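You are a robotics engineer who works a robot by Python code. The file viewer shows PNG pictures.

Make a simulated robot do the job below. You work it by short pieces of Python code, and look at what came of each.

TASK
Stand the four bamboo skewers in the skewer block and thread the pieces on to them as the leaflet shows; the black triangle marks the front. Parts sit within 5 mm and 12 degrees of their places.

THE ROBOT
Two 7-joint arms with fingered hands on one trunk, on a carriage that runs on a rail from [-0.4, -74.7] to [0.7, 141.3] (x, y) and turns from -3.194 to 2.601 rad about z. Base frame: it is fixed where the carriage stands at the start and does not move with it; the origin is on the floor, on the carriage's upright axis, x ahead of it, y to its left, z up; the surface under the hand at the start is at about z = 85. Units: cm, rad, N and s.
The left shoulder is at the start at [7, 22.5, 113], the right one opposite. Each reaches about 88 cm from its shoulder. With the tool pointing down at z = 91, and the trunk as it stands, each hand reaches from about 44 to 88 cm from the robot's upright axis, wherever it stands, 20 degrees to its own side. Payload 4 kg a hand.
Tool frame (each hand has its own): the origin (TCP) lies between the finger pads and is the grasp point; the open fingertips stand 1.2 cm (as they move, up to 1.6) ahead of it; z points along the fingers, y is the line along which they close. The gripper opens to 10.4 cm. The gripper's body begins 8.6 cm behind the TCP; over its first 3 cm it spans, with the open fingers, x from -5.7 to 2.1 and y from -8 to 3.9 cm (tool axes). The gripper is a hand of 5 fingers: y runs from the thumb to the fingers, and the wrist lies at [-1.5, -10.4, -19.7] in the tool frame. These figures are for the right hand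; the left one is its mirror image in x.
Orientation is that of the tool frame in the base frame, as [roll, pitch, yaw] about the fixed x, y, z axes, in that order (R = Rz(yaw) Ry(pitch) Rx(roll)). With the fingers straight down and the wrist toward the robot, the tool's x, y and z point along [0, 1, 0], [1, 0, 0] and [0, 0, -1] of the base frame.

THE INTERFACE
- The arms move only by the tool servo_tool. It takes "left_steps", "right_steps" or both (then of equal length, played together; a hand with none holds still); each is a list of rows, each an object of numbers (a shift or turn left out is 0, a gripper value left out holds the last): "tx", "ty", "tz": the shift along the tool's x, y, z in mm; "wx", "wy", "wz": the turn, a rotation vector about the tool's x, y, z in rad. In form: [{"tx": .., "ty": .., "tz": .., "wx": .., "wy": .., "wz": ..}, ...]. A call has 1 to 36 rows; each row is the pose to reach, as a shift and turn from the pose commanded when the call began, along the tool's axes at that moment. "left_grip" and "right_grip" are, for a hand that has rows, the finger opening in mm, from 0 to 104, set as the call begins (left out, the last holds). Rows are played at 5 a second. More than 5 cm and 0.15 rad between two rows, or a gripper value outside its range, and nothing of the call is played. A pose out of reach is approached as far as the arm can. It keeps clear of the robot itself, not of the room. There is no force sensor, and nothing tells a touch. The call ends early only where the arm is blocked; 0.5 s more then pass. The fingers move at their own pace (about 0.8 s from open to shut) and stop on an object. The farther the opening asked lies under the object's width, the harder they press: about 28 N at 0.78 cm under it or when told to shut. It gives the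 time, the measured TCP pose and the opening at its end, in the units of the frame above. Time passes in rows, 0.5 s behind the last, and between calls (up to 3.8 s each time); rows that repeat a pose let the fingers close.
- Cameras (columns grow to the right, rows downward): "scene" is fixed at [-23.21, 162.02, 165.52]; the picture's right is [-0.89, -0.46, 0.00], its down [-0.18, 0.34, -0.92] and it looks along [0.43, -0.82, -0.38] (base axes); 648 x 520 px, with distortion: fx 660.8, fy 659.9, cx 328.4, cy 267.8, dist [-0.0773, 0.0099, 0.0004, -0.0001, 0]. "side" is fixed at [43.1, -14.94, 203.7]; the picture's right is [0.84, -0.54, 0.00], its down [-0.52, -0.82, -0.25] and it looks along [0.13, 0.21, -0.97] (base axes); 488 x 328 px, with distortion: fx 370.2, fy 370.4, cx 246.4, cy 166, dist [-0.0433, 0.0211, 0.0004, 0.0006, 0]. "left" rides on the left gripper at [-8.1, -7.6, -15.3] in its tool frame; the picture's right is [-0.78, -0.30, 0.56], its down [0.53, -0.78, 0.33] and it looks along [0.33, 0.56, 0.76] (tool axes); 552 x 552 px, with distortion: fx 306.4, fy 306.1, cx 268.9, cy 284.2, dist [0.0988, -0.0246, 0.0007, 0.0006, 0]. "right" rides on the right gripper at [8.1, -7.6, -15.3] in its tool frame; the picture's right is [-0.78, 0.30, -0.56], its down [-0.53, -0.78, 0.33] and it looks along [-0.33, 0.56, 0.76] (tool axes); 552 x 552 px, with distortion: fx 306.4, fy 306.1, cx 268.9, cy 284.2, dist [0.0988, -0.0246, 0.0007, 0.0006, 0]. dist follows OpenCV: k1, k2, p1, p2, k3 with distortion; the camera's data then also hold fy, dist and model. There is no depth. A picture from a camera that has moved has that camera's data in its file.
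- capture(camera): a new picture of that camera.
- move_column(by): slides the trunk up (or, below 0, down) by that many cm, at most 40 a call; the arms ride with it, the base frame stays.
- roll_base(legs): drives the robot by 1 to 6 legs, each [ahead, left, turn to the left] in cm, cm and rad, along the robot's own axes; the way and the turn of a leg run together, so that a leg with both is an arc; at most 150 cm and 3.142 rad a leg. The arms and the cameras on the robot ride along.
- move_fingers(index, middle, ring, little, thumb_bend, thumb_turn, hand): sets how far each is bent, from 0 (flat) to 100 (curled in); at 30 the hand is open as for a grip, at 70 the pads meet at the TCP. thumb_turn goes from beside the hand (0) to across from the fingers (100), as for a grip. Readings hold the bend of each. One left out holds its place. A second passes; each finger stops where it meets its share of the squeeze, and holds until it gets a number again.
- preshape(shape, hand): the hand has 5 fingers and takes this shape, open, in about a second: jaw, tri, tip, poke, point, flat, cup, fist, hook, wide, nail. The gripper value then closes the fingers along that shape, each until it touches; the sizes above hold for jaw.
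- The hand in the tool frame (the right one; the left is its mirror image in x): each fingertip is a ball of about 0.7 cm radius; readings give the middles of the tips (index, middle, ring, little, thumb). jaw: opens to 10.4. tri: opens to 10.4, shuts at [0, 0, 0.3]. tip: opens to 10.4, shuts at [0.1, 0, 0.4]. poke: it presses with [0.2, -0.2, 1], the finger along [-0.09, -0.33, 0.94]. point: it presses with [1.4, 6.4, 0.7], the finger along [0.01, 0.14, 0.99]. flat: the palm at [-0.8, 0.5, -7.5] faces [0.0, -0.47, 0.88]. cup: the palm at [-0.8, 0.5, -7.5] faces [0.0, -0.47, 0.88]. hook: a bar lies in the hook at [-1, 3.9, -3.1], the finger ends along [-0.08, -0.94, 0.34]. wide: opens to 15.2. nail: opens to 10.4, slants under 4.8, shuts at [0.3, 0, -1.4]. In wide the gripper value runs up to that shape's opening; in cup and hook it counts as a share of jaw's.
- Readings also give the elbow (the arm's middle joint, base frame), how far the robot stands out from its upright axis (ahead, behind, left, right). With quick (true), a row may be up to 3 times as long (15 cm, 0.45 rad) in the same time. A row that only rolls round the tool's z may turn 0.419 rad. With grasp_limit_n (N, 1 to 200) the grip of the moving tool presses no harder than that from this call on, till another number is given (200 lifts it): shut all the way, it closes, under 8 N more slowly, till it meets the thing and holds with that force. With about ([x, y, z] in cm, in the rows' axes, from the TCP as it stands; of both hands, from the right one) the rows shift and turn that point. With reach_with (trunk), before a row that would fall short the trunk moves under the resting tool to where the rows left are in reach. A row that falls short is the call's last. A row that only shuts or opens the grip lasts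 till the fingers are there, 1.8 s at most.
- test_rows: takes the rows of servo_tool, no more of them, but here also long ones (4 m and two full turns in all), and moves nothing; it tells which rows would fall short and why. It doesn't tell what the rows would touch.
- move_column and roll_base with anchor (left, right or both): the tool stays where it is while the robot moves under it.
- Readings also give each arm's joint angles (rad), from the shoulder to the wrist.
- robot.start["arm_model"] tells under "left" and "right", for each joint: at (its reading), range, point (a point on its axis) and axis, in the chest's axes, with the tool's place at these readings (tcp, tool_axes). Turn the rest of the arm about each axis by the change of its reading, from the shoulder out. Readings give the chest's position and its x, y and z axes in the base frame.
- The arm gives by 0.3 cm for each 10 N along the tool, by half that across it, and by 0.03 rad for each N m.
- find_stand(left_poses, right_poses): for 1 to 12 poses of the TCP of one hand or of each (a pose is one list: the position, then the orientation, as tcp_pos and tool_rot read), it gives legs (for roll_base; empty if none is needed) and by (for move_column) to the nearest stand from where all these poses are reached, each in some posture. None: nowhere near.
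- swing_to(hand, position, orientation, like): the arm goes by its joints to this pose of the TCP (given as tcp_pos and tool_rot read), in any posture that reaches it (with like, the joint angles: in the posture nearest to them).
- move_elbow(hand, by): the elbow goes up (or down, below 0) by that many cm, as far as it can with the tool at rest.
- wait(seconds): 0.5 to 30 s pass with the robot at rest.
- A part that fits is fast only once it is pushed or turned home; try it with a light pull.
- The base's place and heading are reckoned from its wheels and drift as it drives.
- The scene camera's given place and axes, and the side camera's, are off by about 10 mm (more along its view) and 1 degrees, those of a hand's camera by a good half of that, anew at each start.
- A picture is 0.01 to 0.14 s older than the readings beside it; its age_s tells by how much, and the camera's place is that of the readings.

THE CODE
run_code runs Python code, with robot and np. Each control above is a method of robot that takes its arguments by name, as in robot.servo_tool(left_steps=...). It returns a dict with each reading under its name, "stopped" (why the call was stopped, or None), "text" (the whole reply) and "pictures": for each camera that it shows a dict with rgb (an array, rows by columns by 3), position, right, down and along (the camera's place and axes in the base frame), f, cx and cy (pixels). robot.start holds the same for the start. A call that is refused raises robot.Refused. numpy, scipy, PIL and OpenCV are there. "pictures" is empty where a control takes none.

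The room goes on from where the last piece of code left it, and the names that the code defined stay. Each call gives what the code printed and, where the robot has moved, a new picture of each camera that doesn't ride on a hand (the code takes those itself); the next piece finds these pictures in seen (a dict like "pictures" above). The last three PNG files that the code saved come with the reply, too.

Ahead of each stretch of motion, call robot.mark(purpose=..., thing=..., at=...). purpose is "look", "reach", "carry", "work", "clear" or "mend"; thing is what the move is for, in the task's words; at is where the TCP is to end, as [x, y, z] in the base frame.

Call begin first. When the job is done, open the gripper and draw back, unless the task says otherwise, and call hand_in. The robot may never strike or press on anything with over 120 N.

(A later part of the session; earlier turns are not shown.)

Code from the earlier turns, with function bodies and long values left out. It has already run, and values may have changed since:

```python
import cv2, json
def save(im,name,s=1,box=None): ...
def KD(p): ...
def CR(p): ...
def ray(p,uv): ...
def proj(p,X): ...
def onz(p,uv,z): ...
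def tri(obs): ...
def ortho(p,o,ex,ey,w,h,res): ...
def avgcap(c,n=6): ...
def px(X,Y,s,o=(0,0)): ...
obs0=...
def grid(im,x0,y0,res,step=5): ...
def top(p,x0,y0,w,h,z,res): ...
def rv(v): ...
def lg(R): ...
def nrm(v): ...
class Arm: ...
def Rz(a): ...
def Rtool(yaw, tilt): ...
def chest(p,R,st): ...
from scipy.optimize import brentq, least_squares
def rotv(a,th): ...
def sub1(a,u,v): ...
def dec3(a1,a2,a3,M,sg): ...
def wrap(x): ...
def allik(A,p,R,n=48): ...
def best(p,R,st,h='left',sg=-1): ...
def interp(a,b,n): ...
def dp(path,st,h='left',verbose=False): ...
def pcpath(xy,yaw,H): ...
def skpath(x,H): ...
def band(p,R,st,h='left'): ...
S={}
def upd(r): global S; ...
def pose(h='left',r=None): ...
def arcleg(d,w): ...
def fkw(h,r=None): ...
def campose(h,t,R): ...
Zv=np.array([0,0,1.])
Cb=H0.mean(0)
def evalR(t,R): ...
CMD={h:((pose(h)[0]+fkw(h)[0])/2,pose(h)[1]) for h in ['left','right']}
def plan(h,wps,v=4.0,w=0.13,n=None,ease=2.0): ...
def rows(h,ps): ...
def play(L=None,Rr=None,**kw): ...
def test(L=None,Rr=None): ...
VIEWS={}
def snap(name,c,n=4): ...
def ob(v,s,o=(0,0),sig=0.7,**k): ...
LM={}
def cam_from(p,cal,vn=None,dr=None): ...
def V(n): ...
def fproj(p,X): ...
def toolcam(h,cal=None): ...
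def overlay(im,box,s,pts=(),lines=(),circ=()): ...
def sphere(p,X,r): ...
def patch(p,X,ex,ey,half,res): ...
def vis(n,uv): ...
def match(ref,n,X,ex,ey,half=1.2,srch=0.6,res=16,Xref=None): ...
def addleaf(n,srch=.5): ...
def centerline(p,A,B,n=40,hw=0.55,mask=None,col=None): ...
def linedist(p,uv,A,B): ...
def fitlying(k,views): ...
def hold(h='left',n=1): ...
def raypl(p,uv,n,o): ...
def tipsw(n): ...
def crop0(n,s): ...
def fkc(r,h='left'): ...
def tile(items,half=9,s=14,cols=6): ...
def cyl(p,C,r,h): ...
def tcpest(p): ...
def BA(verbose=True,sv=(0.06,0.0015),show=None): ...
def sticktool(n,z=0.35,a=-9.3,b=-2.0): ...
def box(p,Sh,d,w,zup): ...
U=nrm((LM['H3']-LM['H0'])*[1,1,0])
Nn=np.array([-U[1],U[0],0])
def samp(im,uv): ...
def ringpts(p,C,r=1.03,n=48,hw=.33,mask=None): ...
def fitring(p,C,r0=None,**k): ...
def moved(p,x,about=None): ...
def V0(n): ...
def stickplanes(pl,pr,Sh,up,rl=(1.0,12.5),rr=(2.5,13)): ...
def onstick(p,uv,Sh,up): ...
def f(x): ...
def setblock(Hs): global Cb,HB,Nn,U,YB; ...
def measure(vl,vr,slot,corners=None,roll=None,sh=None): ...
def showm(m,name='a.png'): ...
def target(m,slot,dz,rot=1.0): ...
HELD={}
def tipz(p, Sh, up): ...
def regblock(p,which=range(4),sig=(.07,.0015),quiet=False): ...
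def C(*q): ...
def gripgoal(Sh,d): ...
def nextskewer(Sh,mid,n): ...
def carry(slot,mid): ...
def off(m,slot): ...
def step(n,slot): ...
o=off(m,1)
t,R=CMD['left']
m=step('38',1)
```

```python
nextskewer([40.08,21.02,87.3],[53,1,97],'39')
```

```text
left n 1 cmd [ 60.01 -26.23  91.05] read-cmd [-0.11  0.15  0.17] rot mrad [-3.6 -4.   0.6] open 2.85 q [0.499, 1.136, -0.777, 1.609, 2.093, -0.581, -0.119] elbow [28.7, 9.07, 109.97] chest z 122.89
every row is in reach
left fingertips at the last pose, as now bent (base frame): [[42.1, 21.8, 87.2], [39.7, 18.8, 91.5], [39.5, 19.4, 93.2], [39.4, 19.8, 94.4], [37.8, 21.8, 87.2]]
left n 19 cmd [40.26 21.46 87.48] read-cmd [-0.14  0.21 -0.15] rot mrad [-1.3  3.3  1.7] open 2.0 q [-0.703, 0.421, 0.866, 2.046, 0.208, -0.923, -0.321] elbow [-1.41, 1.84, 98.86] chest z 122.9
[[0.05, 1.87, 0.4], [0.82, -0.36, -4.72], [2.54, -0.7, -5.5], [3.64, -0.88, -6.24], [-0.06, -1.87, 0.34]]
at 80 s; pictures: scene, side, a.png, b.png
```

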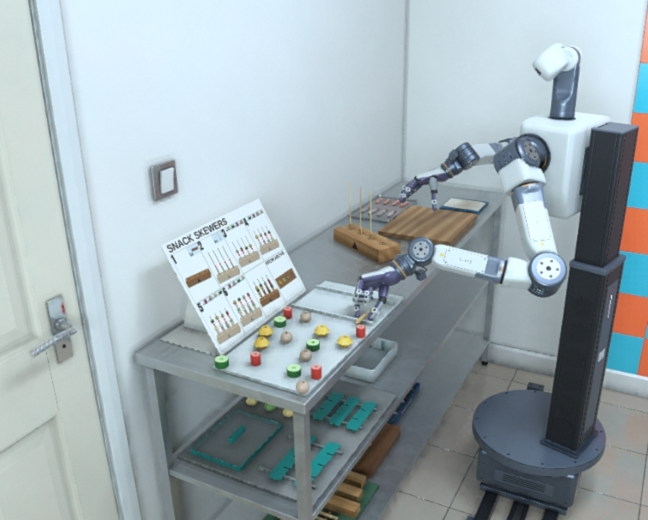

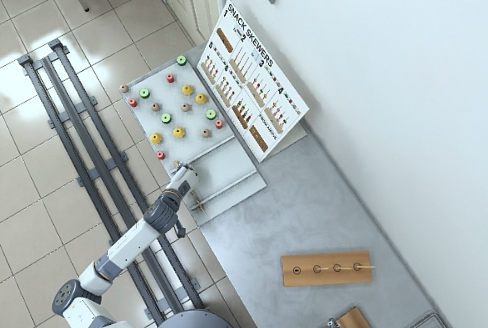

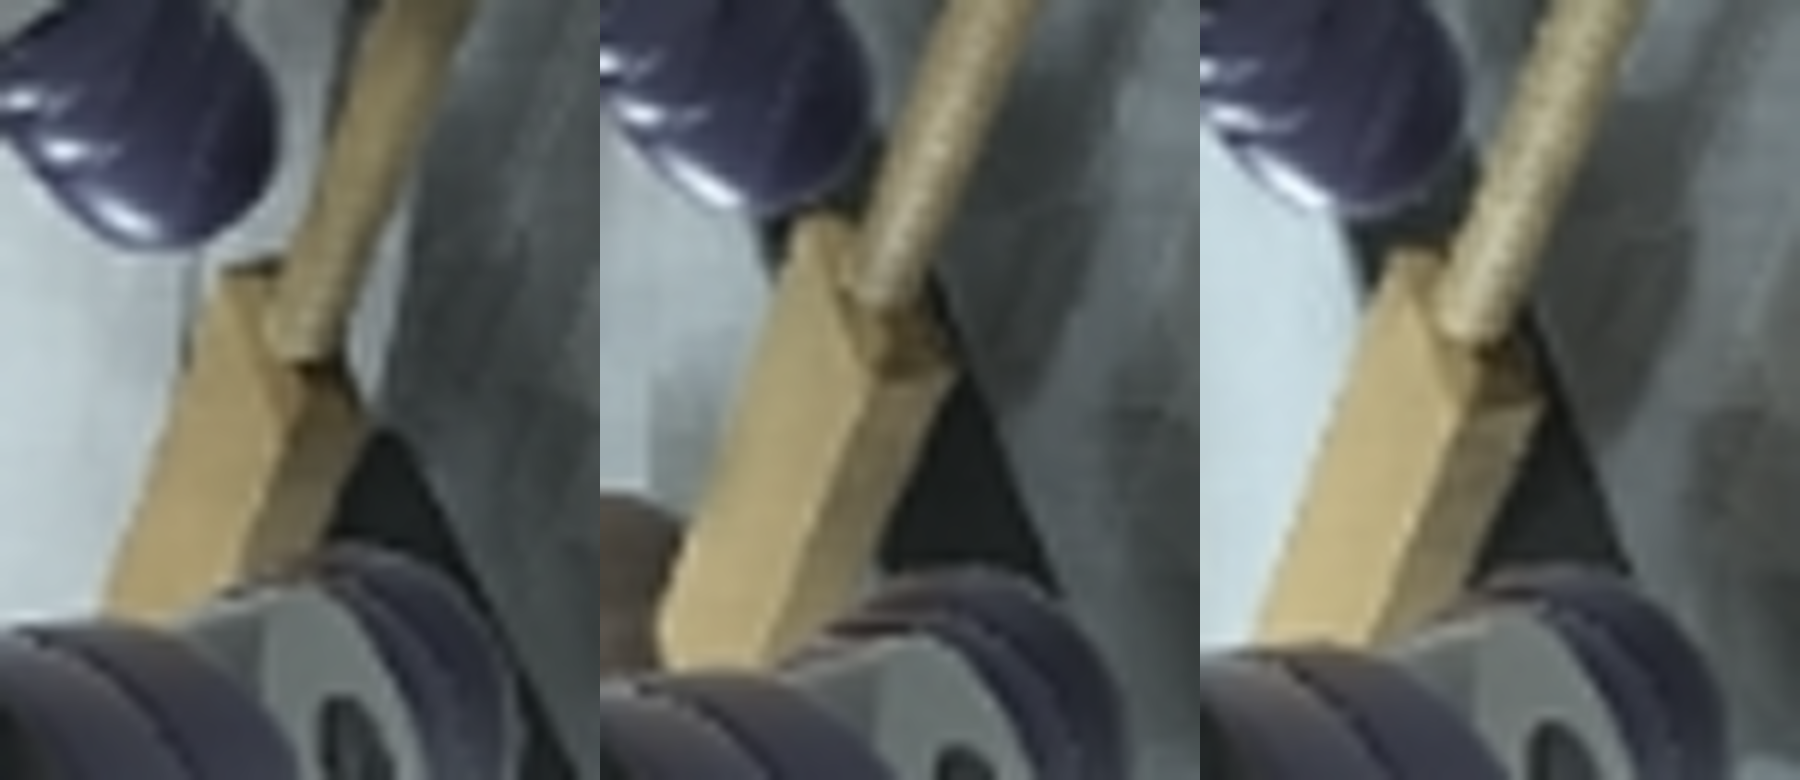

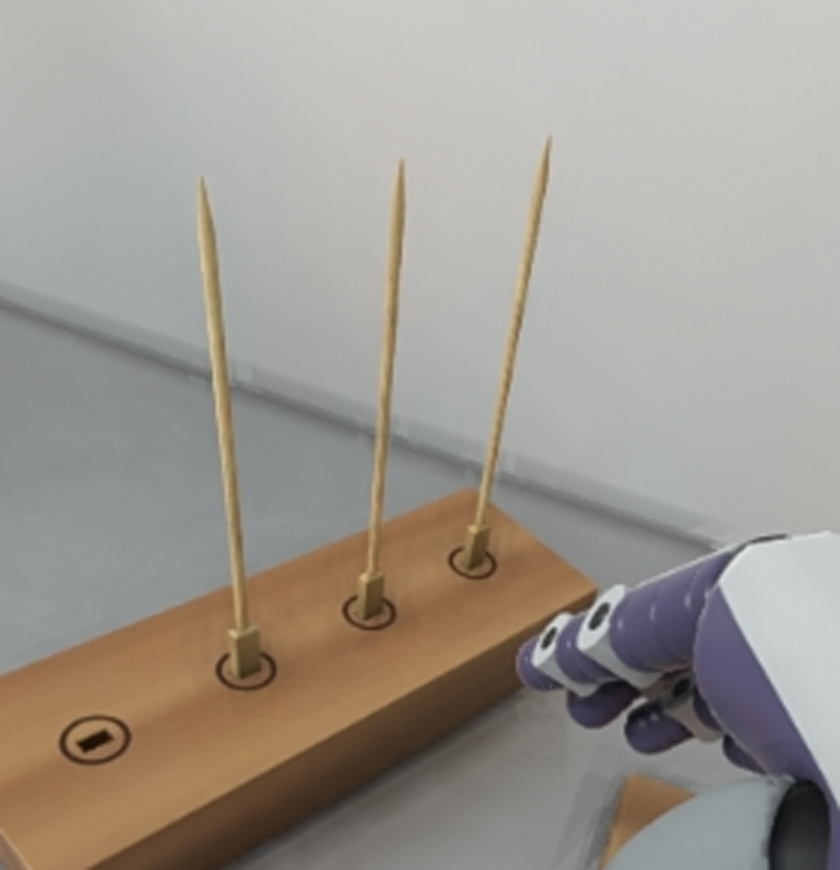

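```python
play(hold(),left_grip=0,grasp_limit_n=6);ft=np.array(S['left_fingertips']);print(ft[[0,4]])
snap('L40','left');save(np.hstack([overlay(VIEWS[n],(262,305,312,370),10) for n in ['L33','L40']]),'b.png')
if 1.85<ft[0,1]-ft[4,1]<2.45:
    carry(0,[51,5,98])
    snap('L41','left');snap('R41','right');HELD.clear();m=measure('L41','R41',0,C((1326,266),(1412,552),(1566,530)));showm(m);save(VIEWS['L41'],'c.png',2)
```

```text
left n 1 cmd [40.26 21.46 87.48] read-cmd [-0.15  0.21 -0.1 ] rot mrad [-1.3  3.3  1.7] open 0.38 q [-0.705, 0.421, 0.867, 2.046, 0.208, -0.925, -0.321] elbow [-1.41, 1.84, 98.86] chest z 122.9
[[-0.11  0.95  0.39]
 [ 0.   -0.99  0.29]]
every row is in reach
left fingertips at the last pose, as now bent (base frame): [[55.4, -24.1, 95.0], [56.1, -19.3, 98.1], [56.6, -17.7, 97.6], [57.0, -16.5, 97.3], [53.6, -23.1, 95.0]]
left n 21 cmd [ 54.7  -23.46  95.17] read-cmd [-0.15  0.23  0.12] rot mrad [-0.7 -0.1 -1.6] open 0.42 q [0.093, 0.623, 0.234, 1.819, 1.426, -1.367, 0.136] elbow [22.32, 0.54, 95.88] chest z 122.9
[[-0.11, 0.95, 0.39], [0.76, -0.14, -5.88], [2.51, -0.52, -6.43], [3.77, -0.64, -7.14], [0.0, -0.99, 0.29]]
 reg {2: 18, 3: 38} [-0.04  0.04 -0.08  0.23  0.33 -0.05 -0.01] rms 0.013
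 reg {0: 43, 1: 34, 2: 33, 3: 34} [ 0.04  0.01 -0.01 -0.22 -0.19 -0.07 -0.01] rms 0.008
[(37, np.float64(0.17)), (40, np.float64(0.06))] roll 9.1 res 4.2 END off u,n,z [0.19 0.05 0.87] tilt u,n [-0.89  0.02] in tool [-0.45  0.12 -0.08] [-0.71  0.01 -0.71]
at 86 s; pictures: scene, side, b.png, a.png, c.png
```

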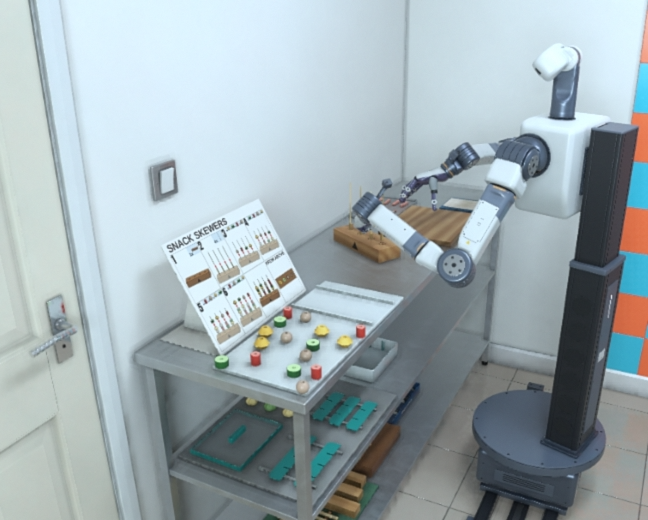

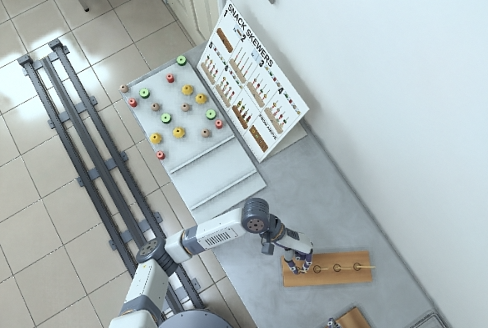

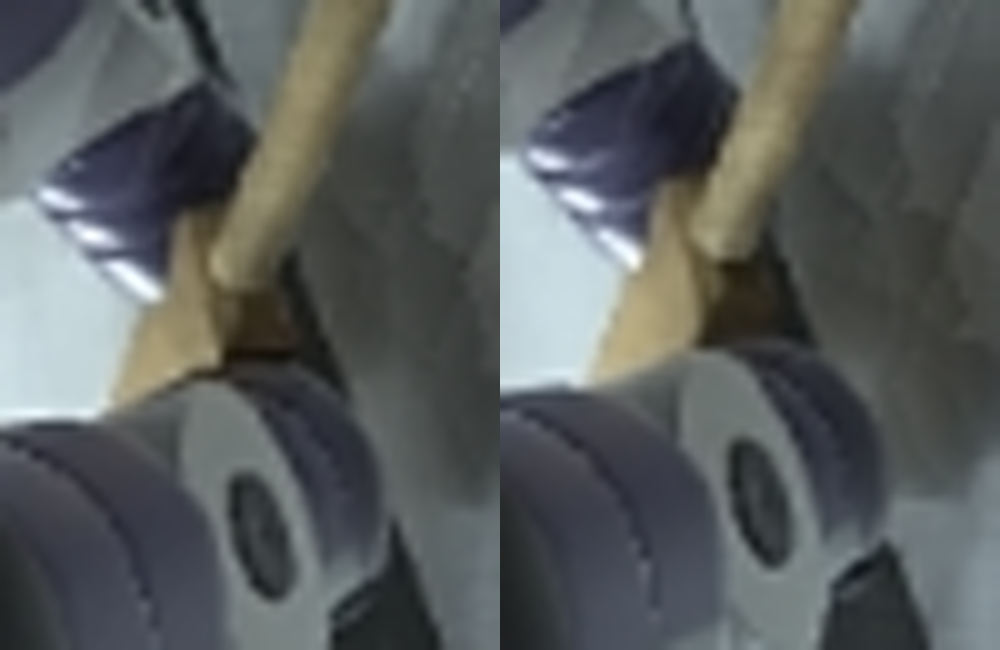

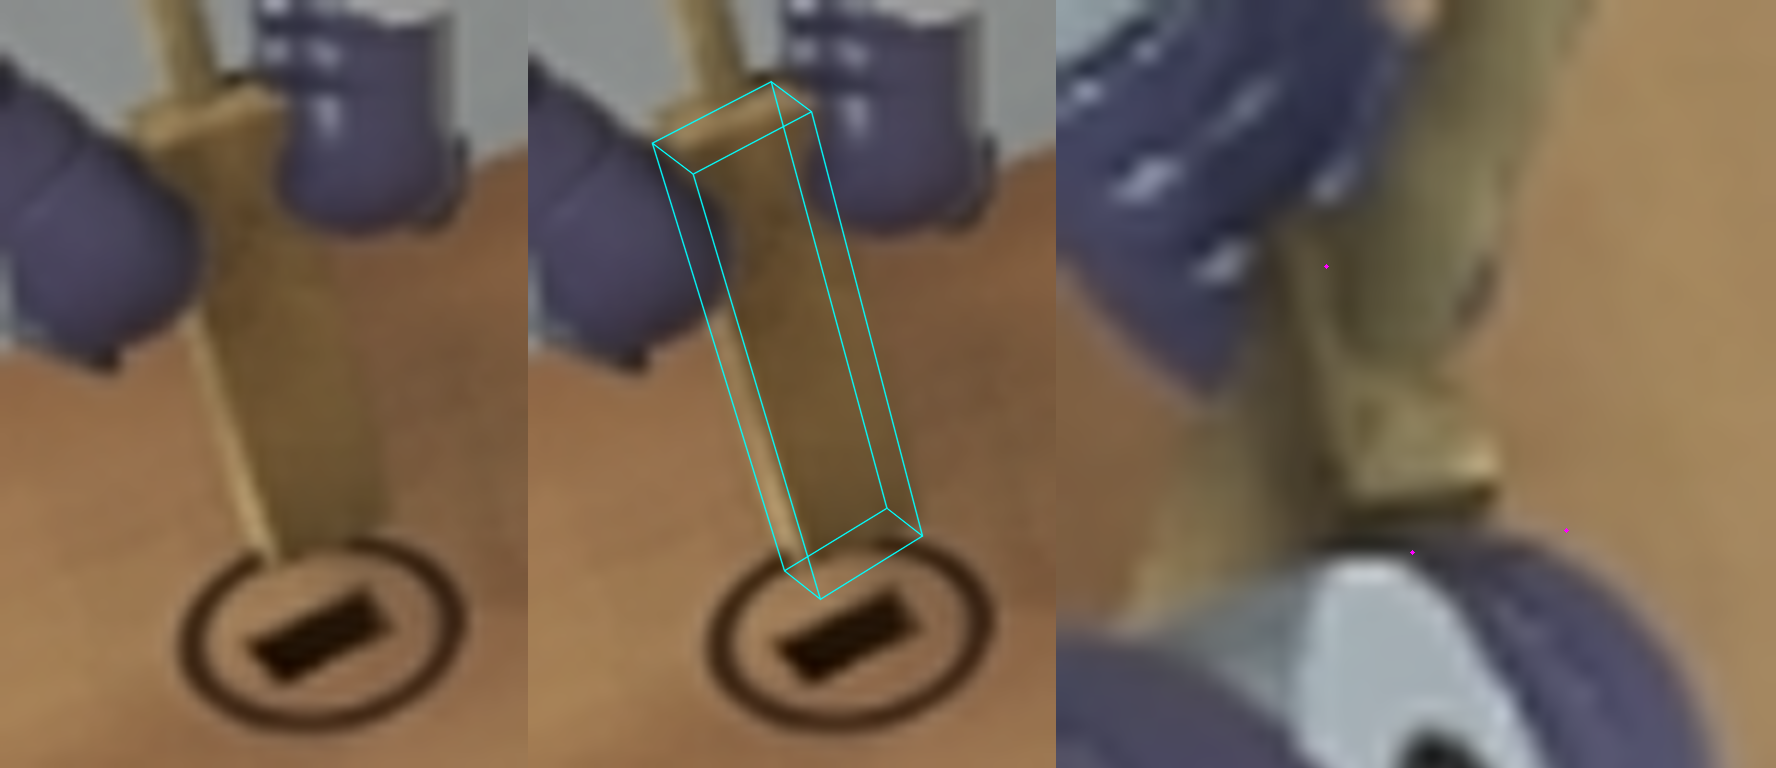

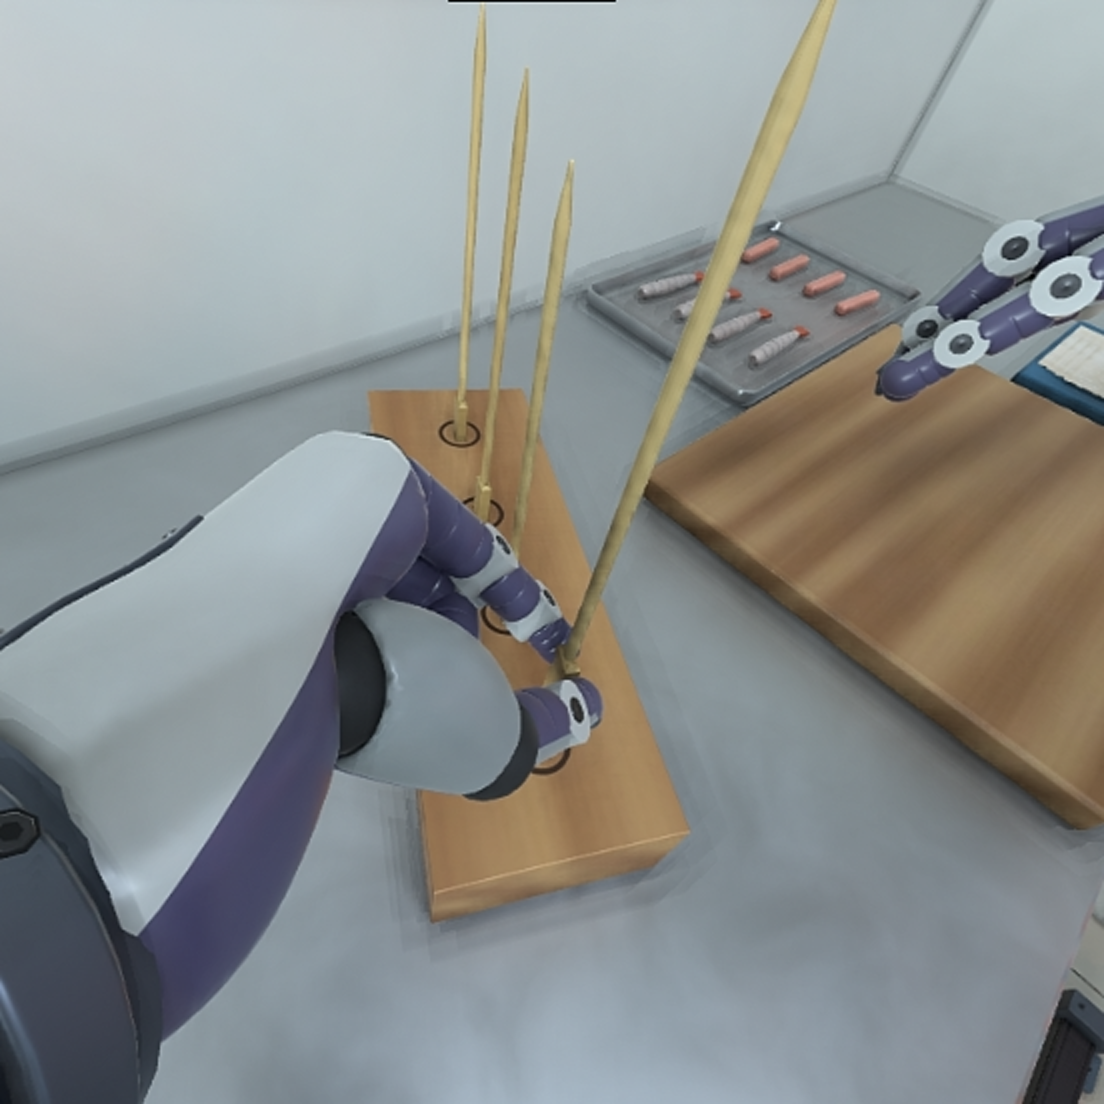

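```python
def centerline(p,A,B,n=40,hw=0.55,mask=None,col=None,maxbg=.13):
    out=[];im=p['rgb'].astype(np.float32);y=(im[...,0]-im[...,2])/(im.sum(2)+30)*3 if col is None else col(im)
    for s in np.linspace(0,1,n):
        X=A+(B-A)*s;d=nrm(B-A);e=nrm(np.cross(d,X-p['position']));g=np.linspace(-hw,hw,45)
        uv=fproj(p,(X+g[None,:,None]*e+np.linspace(-.15,.15,5)[:,None,None]*d).reshape(-1,3)).reshape(5,45,2).astype(np.float32)
        if uv.min()<1 or uv[...,0].max()>im.shape[1]-2 or uv[...,1].max()>im.shape[0]-2: continue
        if mask is not None and mask[uv[...,1].astype(int),uv[...,0].astype(int)].any(): continue
        pr=cv2.remap(y,uv[...,0],uv[...,1],cv2.INTER_LINEAR).mean(0)
        if max(pr[:4].mean(),pr[-4:].mean())>maxbg: continue
        bg=np.linspace(pr[:4].mean(),pr[-4:].mean(),45);pr=pr-bg
        if pr.max()<0.12: continue
        w=np.clip(pr/pr.max()-.25,0,.5);c=(w*g).sum()/w.sum()
        out.append((*fproj(p,X+c*e)[0],s,c,w.sum()*2*(g[1]-g[0])))
    return np.array(out).reshape(-1,5)
def edgepts(p,A,B,out,n=24,hw=.35):
    # silhouette edge of the orange block against the grey table
    im=p['rgb'].astype(np.float32);y=(im[...,0]-im[...,2])/(im.sum(2)+30)*3;g=np.linspace(-hw,hw,29);res=[]
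    for s in np.linspace(0,1,n):
        X=A+(B-A)*s;uv=fproj(p,X+g[:,None]*out)
        if uv.min()<2 or uv.max()>549: continue
        pr=samp(y,uv[None])[0];a,b=pr[:4].mean(),pr[-4:].mean()
        if a<.35 or b>.1 or pr[:4].std()>.04: continue
        c=-hw+np.clip((pr-b)/(a-b),0,1).mean()*2*hw;res.append(fproj(p,X+c*out)[0])
    return np.array(res).reshape(-1,2)
for v in ['L1','R2','L17','L18','L28','L35','L41']:
    p=regblock(V0(v),quiet=True);o=[]
    for nm,A,B,out,ax in [('back',Cb-Nn*4.45-U*12,Cb-Nn*4.45+U*12,-Nn,Nn),('front',Cb+Nn*4.45-U*12,Cb+Nn*4.45+U*12,Nn,Nn),('far',Cb+U*13-Nn*4,Cb+U*13+Nn*4,U,U)]:
        e=edgepts(p,A,B,out)
        if len(e)>3: q=(onz(p,e,Cb[2])-Cb)@ax;o.append((nm,len(e),np.median(q).round(3),q.std().round(3)))
    print(v,o)
p=V0('L41');print(len(ringpts(p,HB[0],n=96,hw=.3)))
save(np.hstack([patch(regblock(V0(v),quiet=True),Cb-U*13+Nn*s,U,-Nn,1.5,100)[0] for v in ['L41','L35'] for s in (4.45,-4.45)]),'a.png')
```

```text
L1 [('back', 24, np.float64(-4.491), np.float64(0.007)), ('front', 24, np.float64(4.483), np.float64(0.011)), ('far', 24, np.float64(12.983), np.float64(0.007))]
R2 [('front', 24, np.float64(4.429), np.float64(0.005)), ('far', 24, np.float64(12.963), np.float64(0.005))]
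L17 [('back', 14, np.float64(-4.468), np.float64(0.008)), ('front', 8, np.float64(4.603), np.float64(0.009)), ('far', 8, np.float64(12.999), np.float64(0.068))]
L18 [('back', 13, np.float64(-4.48), np.float64(0.005)), ('front', 7, np.float64(4.6), np.float64(0.009)), ('far', 9, np.float64(13.005), np.float64(0.045))]
L28 [('back', 18, np.float64(-4.477), np.float64(0.004)), ('far', 8, np.float64(13.043), np.float64(0.011))]
L35 [('back', 22, np.float64(-4.458), np.float64(0.009)), ('front', 7, np.float64(4.603), np.float64(0.007)), ('far', 17, np.float64(12.947), np.float64(0.012))]
L41 [('back', 20, np.float64(-4.461), np.float64(0.018)), ('front', 5, np.float64(4.548), np.float64(0.039)), ('far', 21, np.float64(12.951), np.float64(0.018))]
20
at 86 s; pictures: a.png
```

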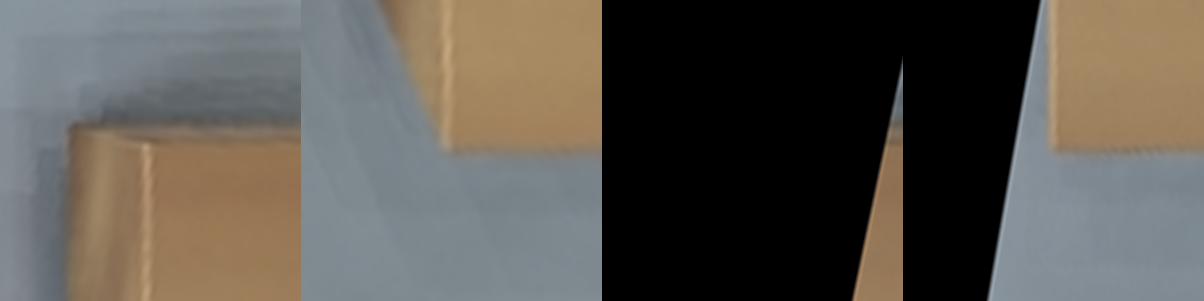

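```python
def ridgepts(p,A,B,out,n=20,hw=.25):
    im=p['rgb'].astype(np.float32)[...,1];g=np.linspace(-hw,hw,41);res=[]
    for s in np.linspace(0,1,n):
        X=A+(B-A)*s;uv=fproj(p,X+g[:,None]*out)
        if uv.min()<2 or uv.max()>549: continue
        pr=samp(im,uv[None])[0];pr=pr-np.linspace(pr[:5].mean(),pr[-5:].mean(),41)
        if pr.max()<8 or not 6<pr.argmax()<34: continue
        w=np.clip(pr/pr.max()-.5,0,1);res.append(fproj(p,X+(w*g).sum()/w.sum()*out)[0])
    return np.array(res).reshape(-1,2)
USEEDGE=True
def regblock(p,which=range(4),sig=(.07,.0015),quiet=False):
    q=p;left='rgb' in p and p['position']@Nn>Cb@Nn-1 and USEEDGE
    for it in range(3):
        pts={i:ringpts(q,HB[i],r=1.025,n=64,hw=.42 if it==0 else .28) for i in which if nrm(HB[i]-q['position'])@q['along']>.55};pts={i:u for i,u in pts.items() if len(u)>=8}
        ed=[]
        if left:
            ed=[(edgepts(q,Cb-Nn*4.475-U*12,Cb-Nn*4.475+U*12,-Nn),Nn,-4.475),(ridgepts(q,Cb-U*13-Nn*4,Cb-U*13+Nn*4,U),U,-13.0)];ed=[e for e in ed if len(e[0])>5]
        if not pts and not ed: print('no rings');return p
        def f(x):
            m=moved(p,x[:6]);return np.concatenate([(np.linalg.norm((onz(m,u,Cb[2])-HB[i])[:,:2],axis=1)-1.025-x[6])/.04 for i,u in pts.items()]+[((onz(m,e,Cb[2])-Cb)@ax-v)/.06 for e,ax,v in ed]+[x/np.r_[np.repeat(sig,3),.015]])
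        r=least_squares(f,np.zeros(7),loss='soft_l1',x_scale=np.r_[np.repeat(sig,3),.015]);q=moved(p,r.x[:6])
    if not quiet: print(' reg',{i:len(u) for i,u in pts.items()},[len(e[0]) for e in ed],r.x*[1,1,1,1e3,1e3,1e3,1],'rms',(r.fun[:-7].std()*.04).round(3))
    return q
m=measure('L41','R41',0,C((1280,218),(1352,503),(1505,480)))
play(plan('left',[target(m,0,.25)],v=.4,w=.03,ease=1));m=step('42',0)
```

```text
reg {0: 13, 1: 9, 2: 24, 3: 51} [20, 20] [-0.01  0.   -0.11  0.11  0.53  0.44 -0.01] rms 0.011
 reg {0: 56, 1: 44, 2: 45, 3: 46} [] [ 0.04  0.01 -0.01 -0.23 -0.19 -0.   -0.01] rms 0.007
[(19, np.float64(0.04)), (40, np.float64(0.06))] roll -0.7 res 0.48 END off u,n,z [0.2  0.07 1.07] tilt u,n [-0.91 -0.01] in tool [-0.6   0.09 -0.27] [-0.71  0.01 -0.71]
left n 3 cmd [ 54.56 -23.46  94.35] read-cmd [-0.12  0.09  0.03] rot mrad [-4.2 -4.2 -3.9] open 0.42 q [0.082, 0.618, 0.229, 1.815, 1.414, -1.36, 0.136] elbow [21.87, 0.1, 95.56] chest z 122.96
 reg {2: 41, 3: 53} [21, 20] [-0.04 -0.03 -0.14  0.07  0.47  0.75 -0.01] rms 0.014
 reg {0: 52, 1: 45, 2: 46, 3: 47} [] [ 0.03  0.   -0.   -0.32 -0.2  -0.09 -0.01] rms 0.008
[(21, np.float64(0.04)), (40, np.float64(0.05))] roll -0.3 res 0.43 END off u,n,z [ 0.05 -0.02  0.27] tilt u,n [-0.16  0.01] in tool [-0.61  0.08 -0.3 ] [-0.71  0.01 -0.7 ]
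at 87 s; pictures: scene, side, a.png
```

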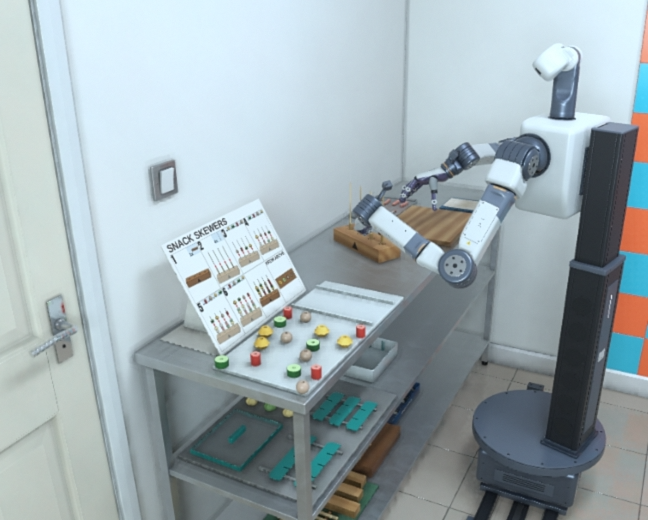

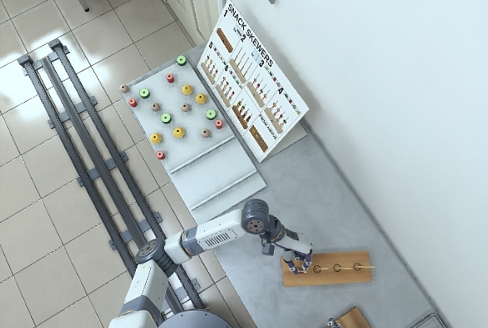

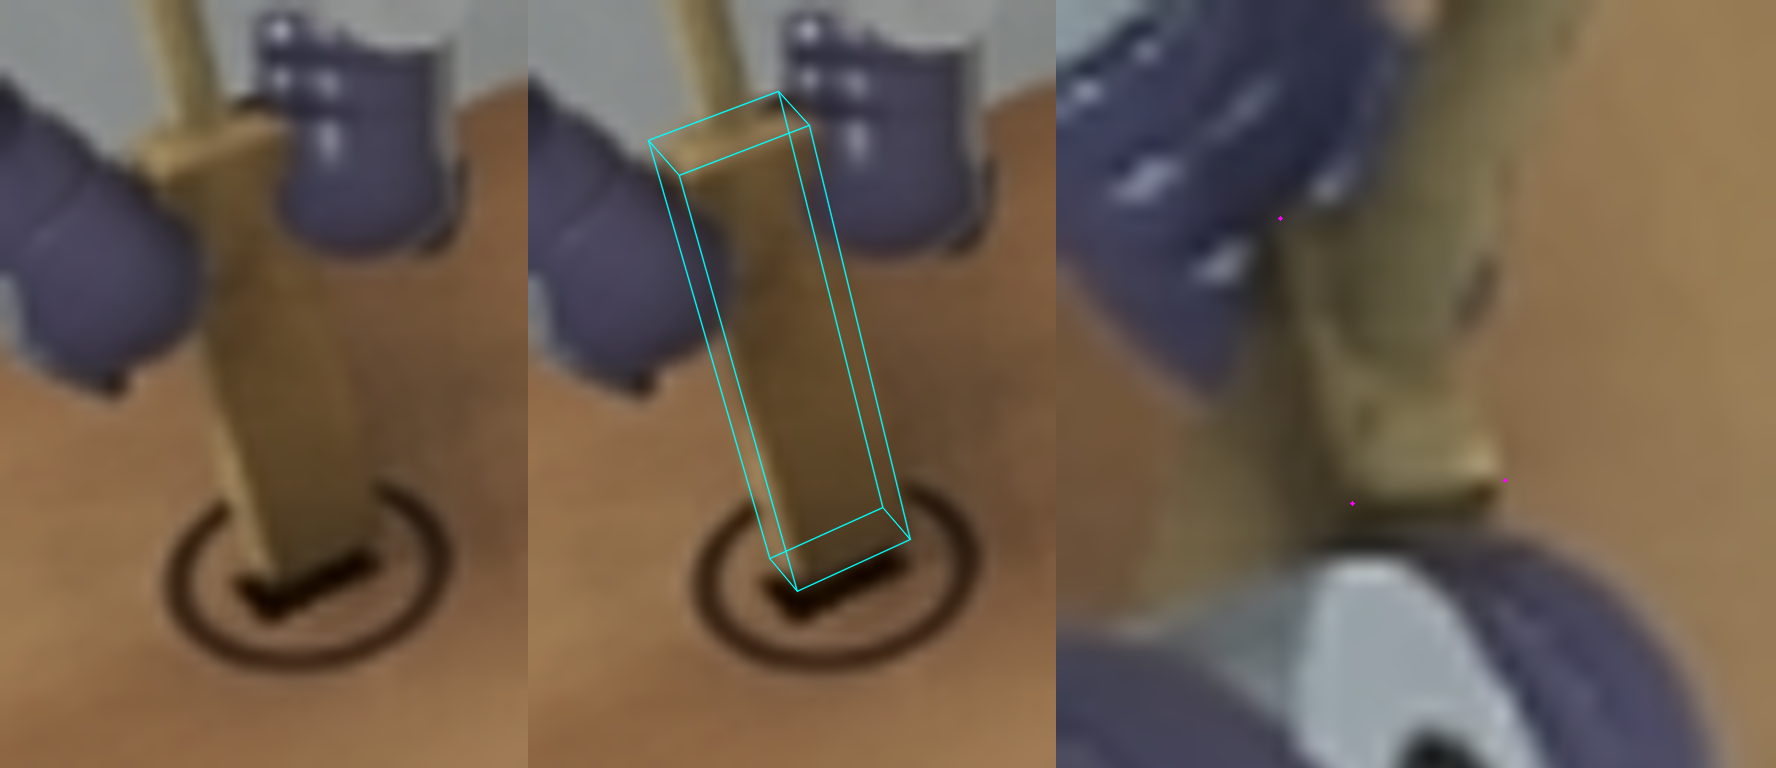

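```python
o=off(m,0)
robot.mark(purpose='work',thing='bamboo skewer',at=(CMD['left'][0]-[0,0,3.5]).round(1).tolist())
t,R=CMD['left'];t=t-.8*(o[0]*U+o[1]*Nn)
play([(t-Zv*.12,R),(t-Zv*.4,R),(t-Zv*.72,R)]);m=step('43',0)
```

```text
left n 3 cmd [ 54.52 -23.43  93.63] read-cmd [-0.16  0.02 -0.02] rot mrad [-3.3 -4.6 -5.9] open 0.38 q [0.07, 0.611, 0.227, 1.806, 1.41, -1.349, 0.117] elbow [21.75, 0.16, 95.41] chest z 122.96
 reg {2: 53, 3: 55} [21, 20] [-0.02 -0.01 -0.09 -0.    0.4   1.32 -0.01] rms 0.015
 reg {0: 41, 1: 46, 2: 46, 3: 46} [] [ 0.03  0.   -0.01 -0.27 -0.23  0.04 -0.01] rms 0.007
[(18, np.float64(0.04)), (40, np.float64(0.06))] roll -0.4 res 0.41 END off u,n,z [-0.06 -0.02 -0.55] tilt u,n [-0.03 -0.01] in tool [-0.61  0.09 -0.28] [-0.71  0.01 -0.71]
at 88 s; pictures: scene, side, a.png
```

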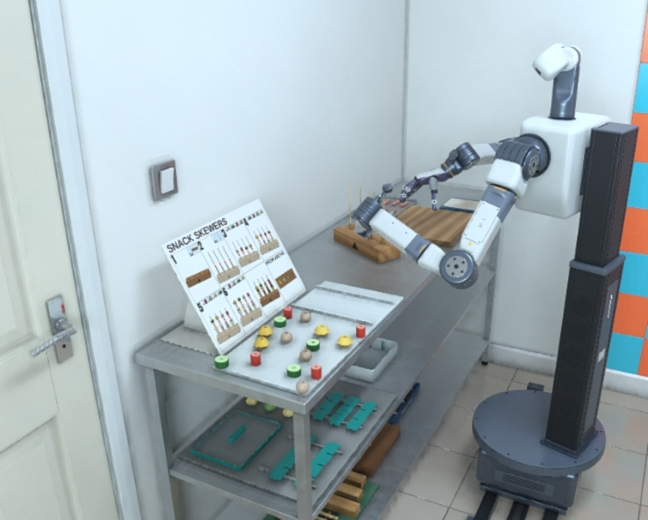

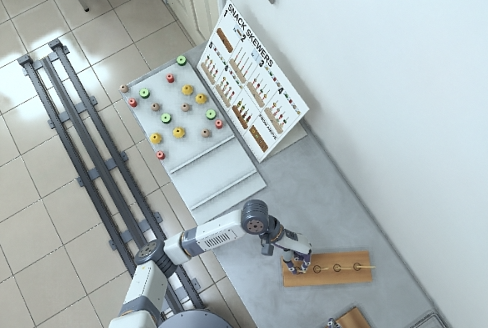

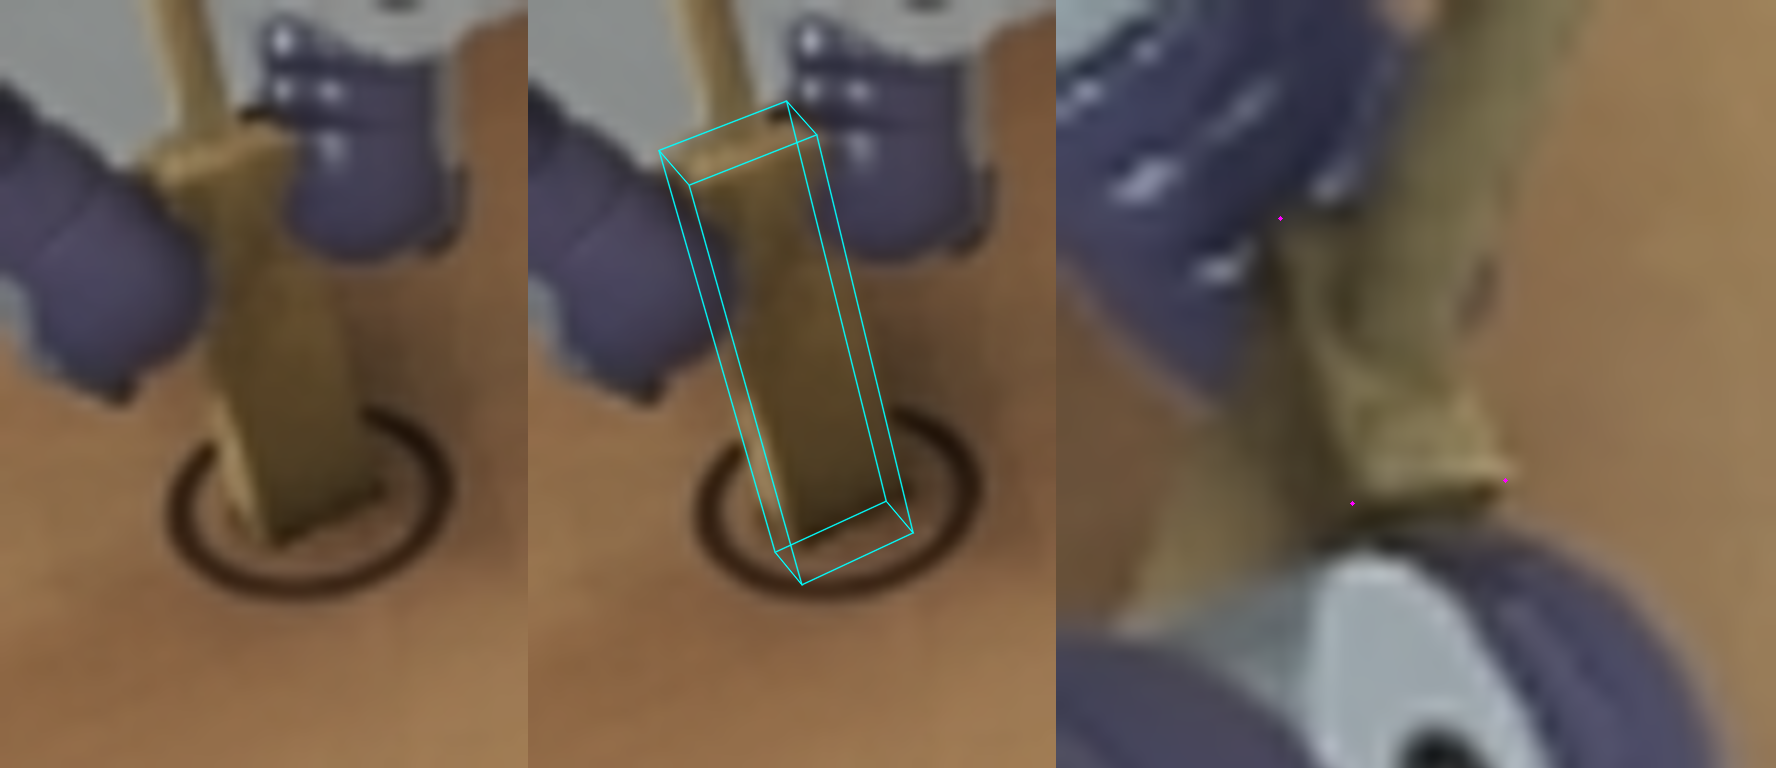

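```python
t,R=CMD['left']
play(plan('left',[(t+U*.04+[0,0,-.6],R),(t+U*.05+Nn*.02+[0,0,-2.72],R)],v=.7,ease=1.5))
m=step('44',0);print(fkc(S)[0]-CMD['left'][0],S['chest position'],'tip',tipz(m['pr'],m['Sh'],m['up'])+m['Sh'][2])
robot.mark(purpose='clear',thing='bamboo skewer',at=(CMD['left'][0]+Nn*5+[0,0,2]).round(1).tolist())
play(hold(),left_grip=24)
snap('L45','left');snap('R45','right')
for n in sorted(obs0): print(n,LM[n])
save(np.hstack([overlay(VIEWS['L13'],(240,400,350,552),7),overlay(VIEWS['L16'],(275,385,405,537),7)]),'b.png')
save(np.hstack([overlay(VIEWS['L0'],(425,375,480,430),12),overlay(VIEWS['L0'],(450,455,505,510),12)]),'c.png')
```

```text
left n 5 cmd [ 54.58 -23.44  90.91] read-cmd [-0.13  0.11  0.09] rot mrad [ 0.6 -3.4  4.3] open 0.22 q [0.049, 0.588, 0.215, 1.765, 1.395, -1.316, 0.063] elbow [20.75, -0.35, 94.73] chest z 123.02
 reg {1: 28, 2: 51, 3: 53} [19, 20] [-0.04 -0.04 -0.14 -1.02 -0.66 -0.79 -0.01] rms 0.012
 reg {1: 47, 2: 46, 3: 48} [] [-0.    0.06 -0.06 -0.09  0.66  0.89 -0.01] rms 0.009
[(15, np.float64(0.06)), (39, np.float64(0.08))] roll -1.7 res 0.55 END off u,n,z [-0.06  0.04 -3.1 ] tilt u,n [ 0.33 -0.93] in tool [-0.62  0.07 -0.25] [-0.72  0.02 -0.7 ]
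[-0.    0.11  0.23] [-0.28, -37.8, 123.02] tip 106.21424351802618
left n 1 cmd [ 54.58 -23.44  90.91] read-cmd [-0.3   0.07 -0.08] rot mrad [2.5 0.4 5. ] open 2.66 q [0.047, 0.588, 0.213, 1.765, 1.391, -1.316, 0.063] elbow [20.75, -0.35, 94.73] chest z 123.01
B1 [53.61 29.05 88.53]
B2 [52.54 40.82 88.53]
B3 [43.93 46.43 88.54]
B4 [38.05 58.44 88.54]
G1 [58.56 33.89 87.85]
G2 [45.04 40.9  87.84]
G3 [43.21 53.15 87.85]
G4 [60.29 57.23 87.84]
R1 [58.99 29.27 88.81]
R2 [38.14 52.03 88.8 ]
R3 [37.37 30.3  88.8 ]
R4 [53.49 53.12 88.81]
Y1 [58.71 40.68 88.67]
Y2 [56.4  46.12 88.67]
Y3 [46.21 34.07 88.67]
Y4 [38.64 36.41 88.67]
at 91 s; pictures: scene, side, a.png, b.png, c.png
```

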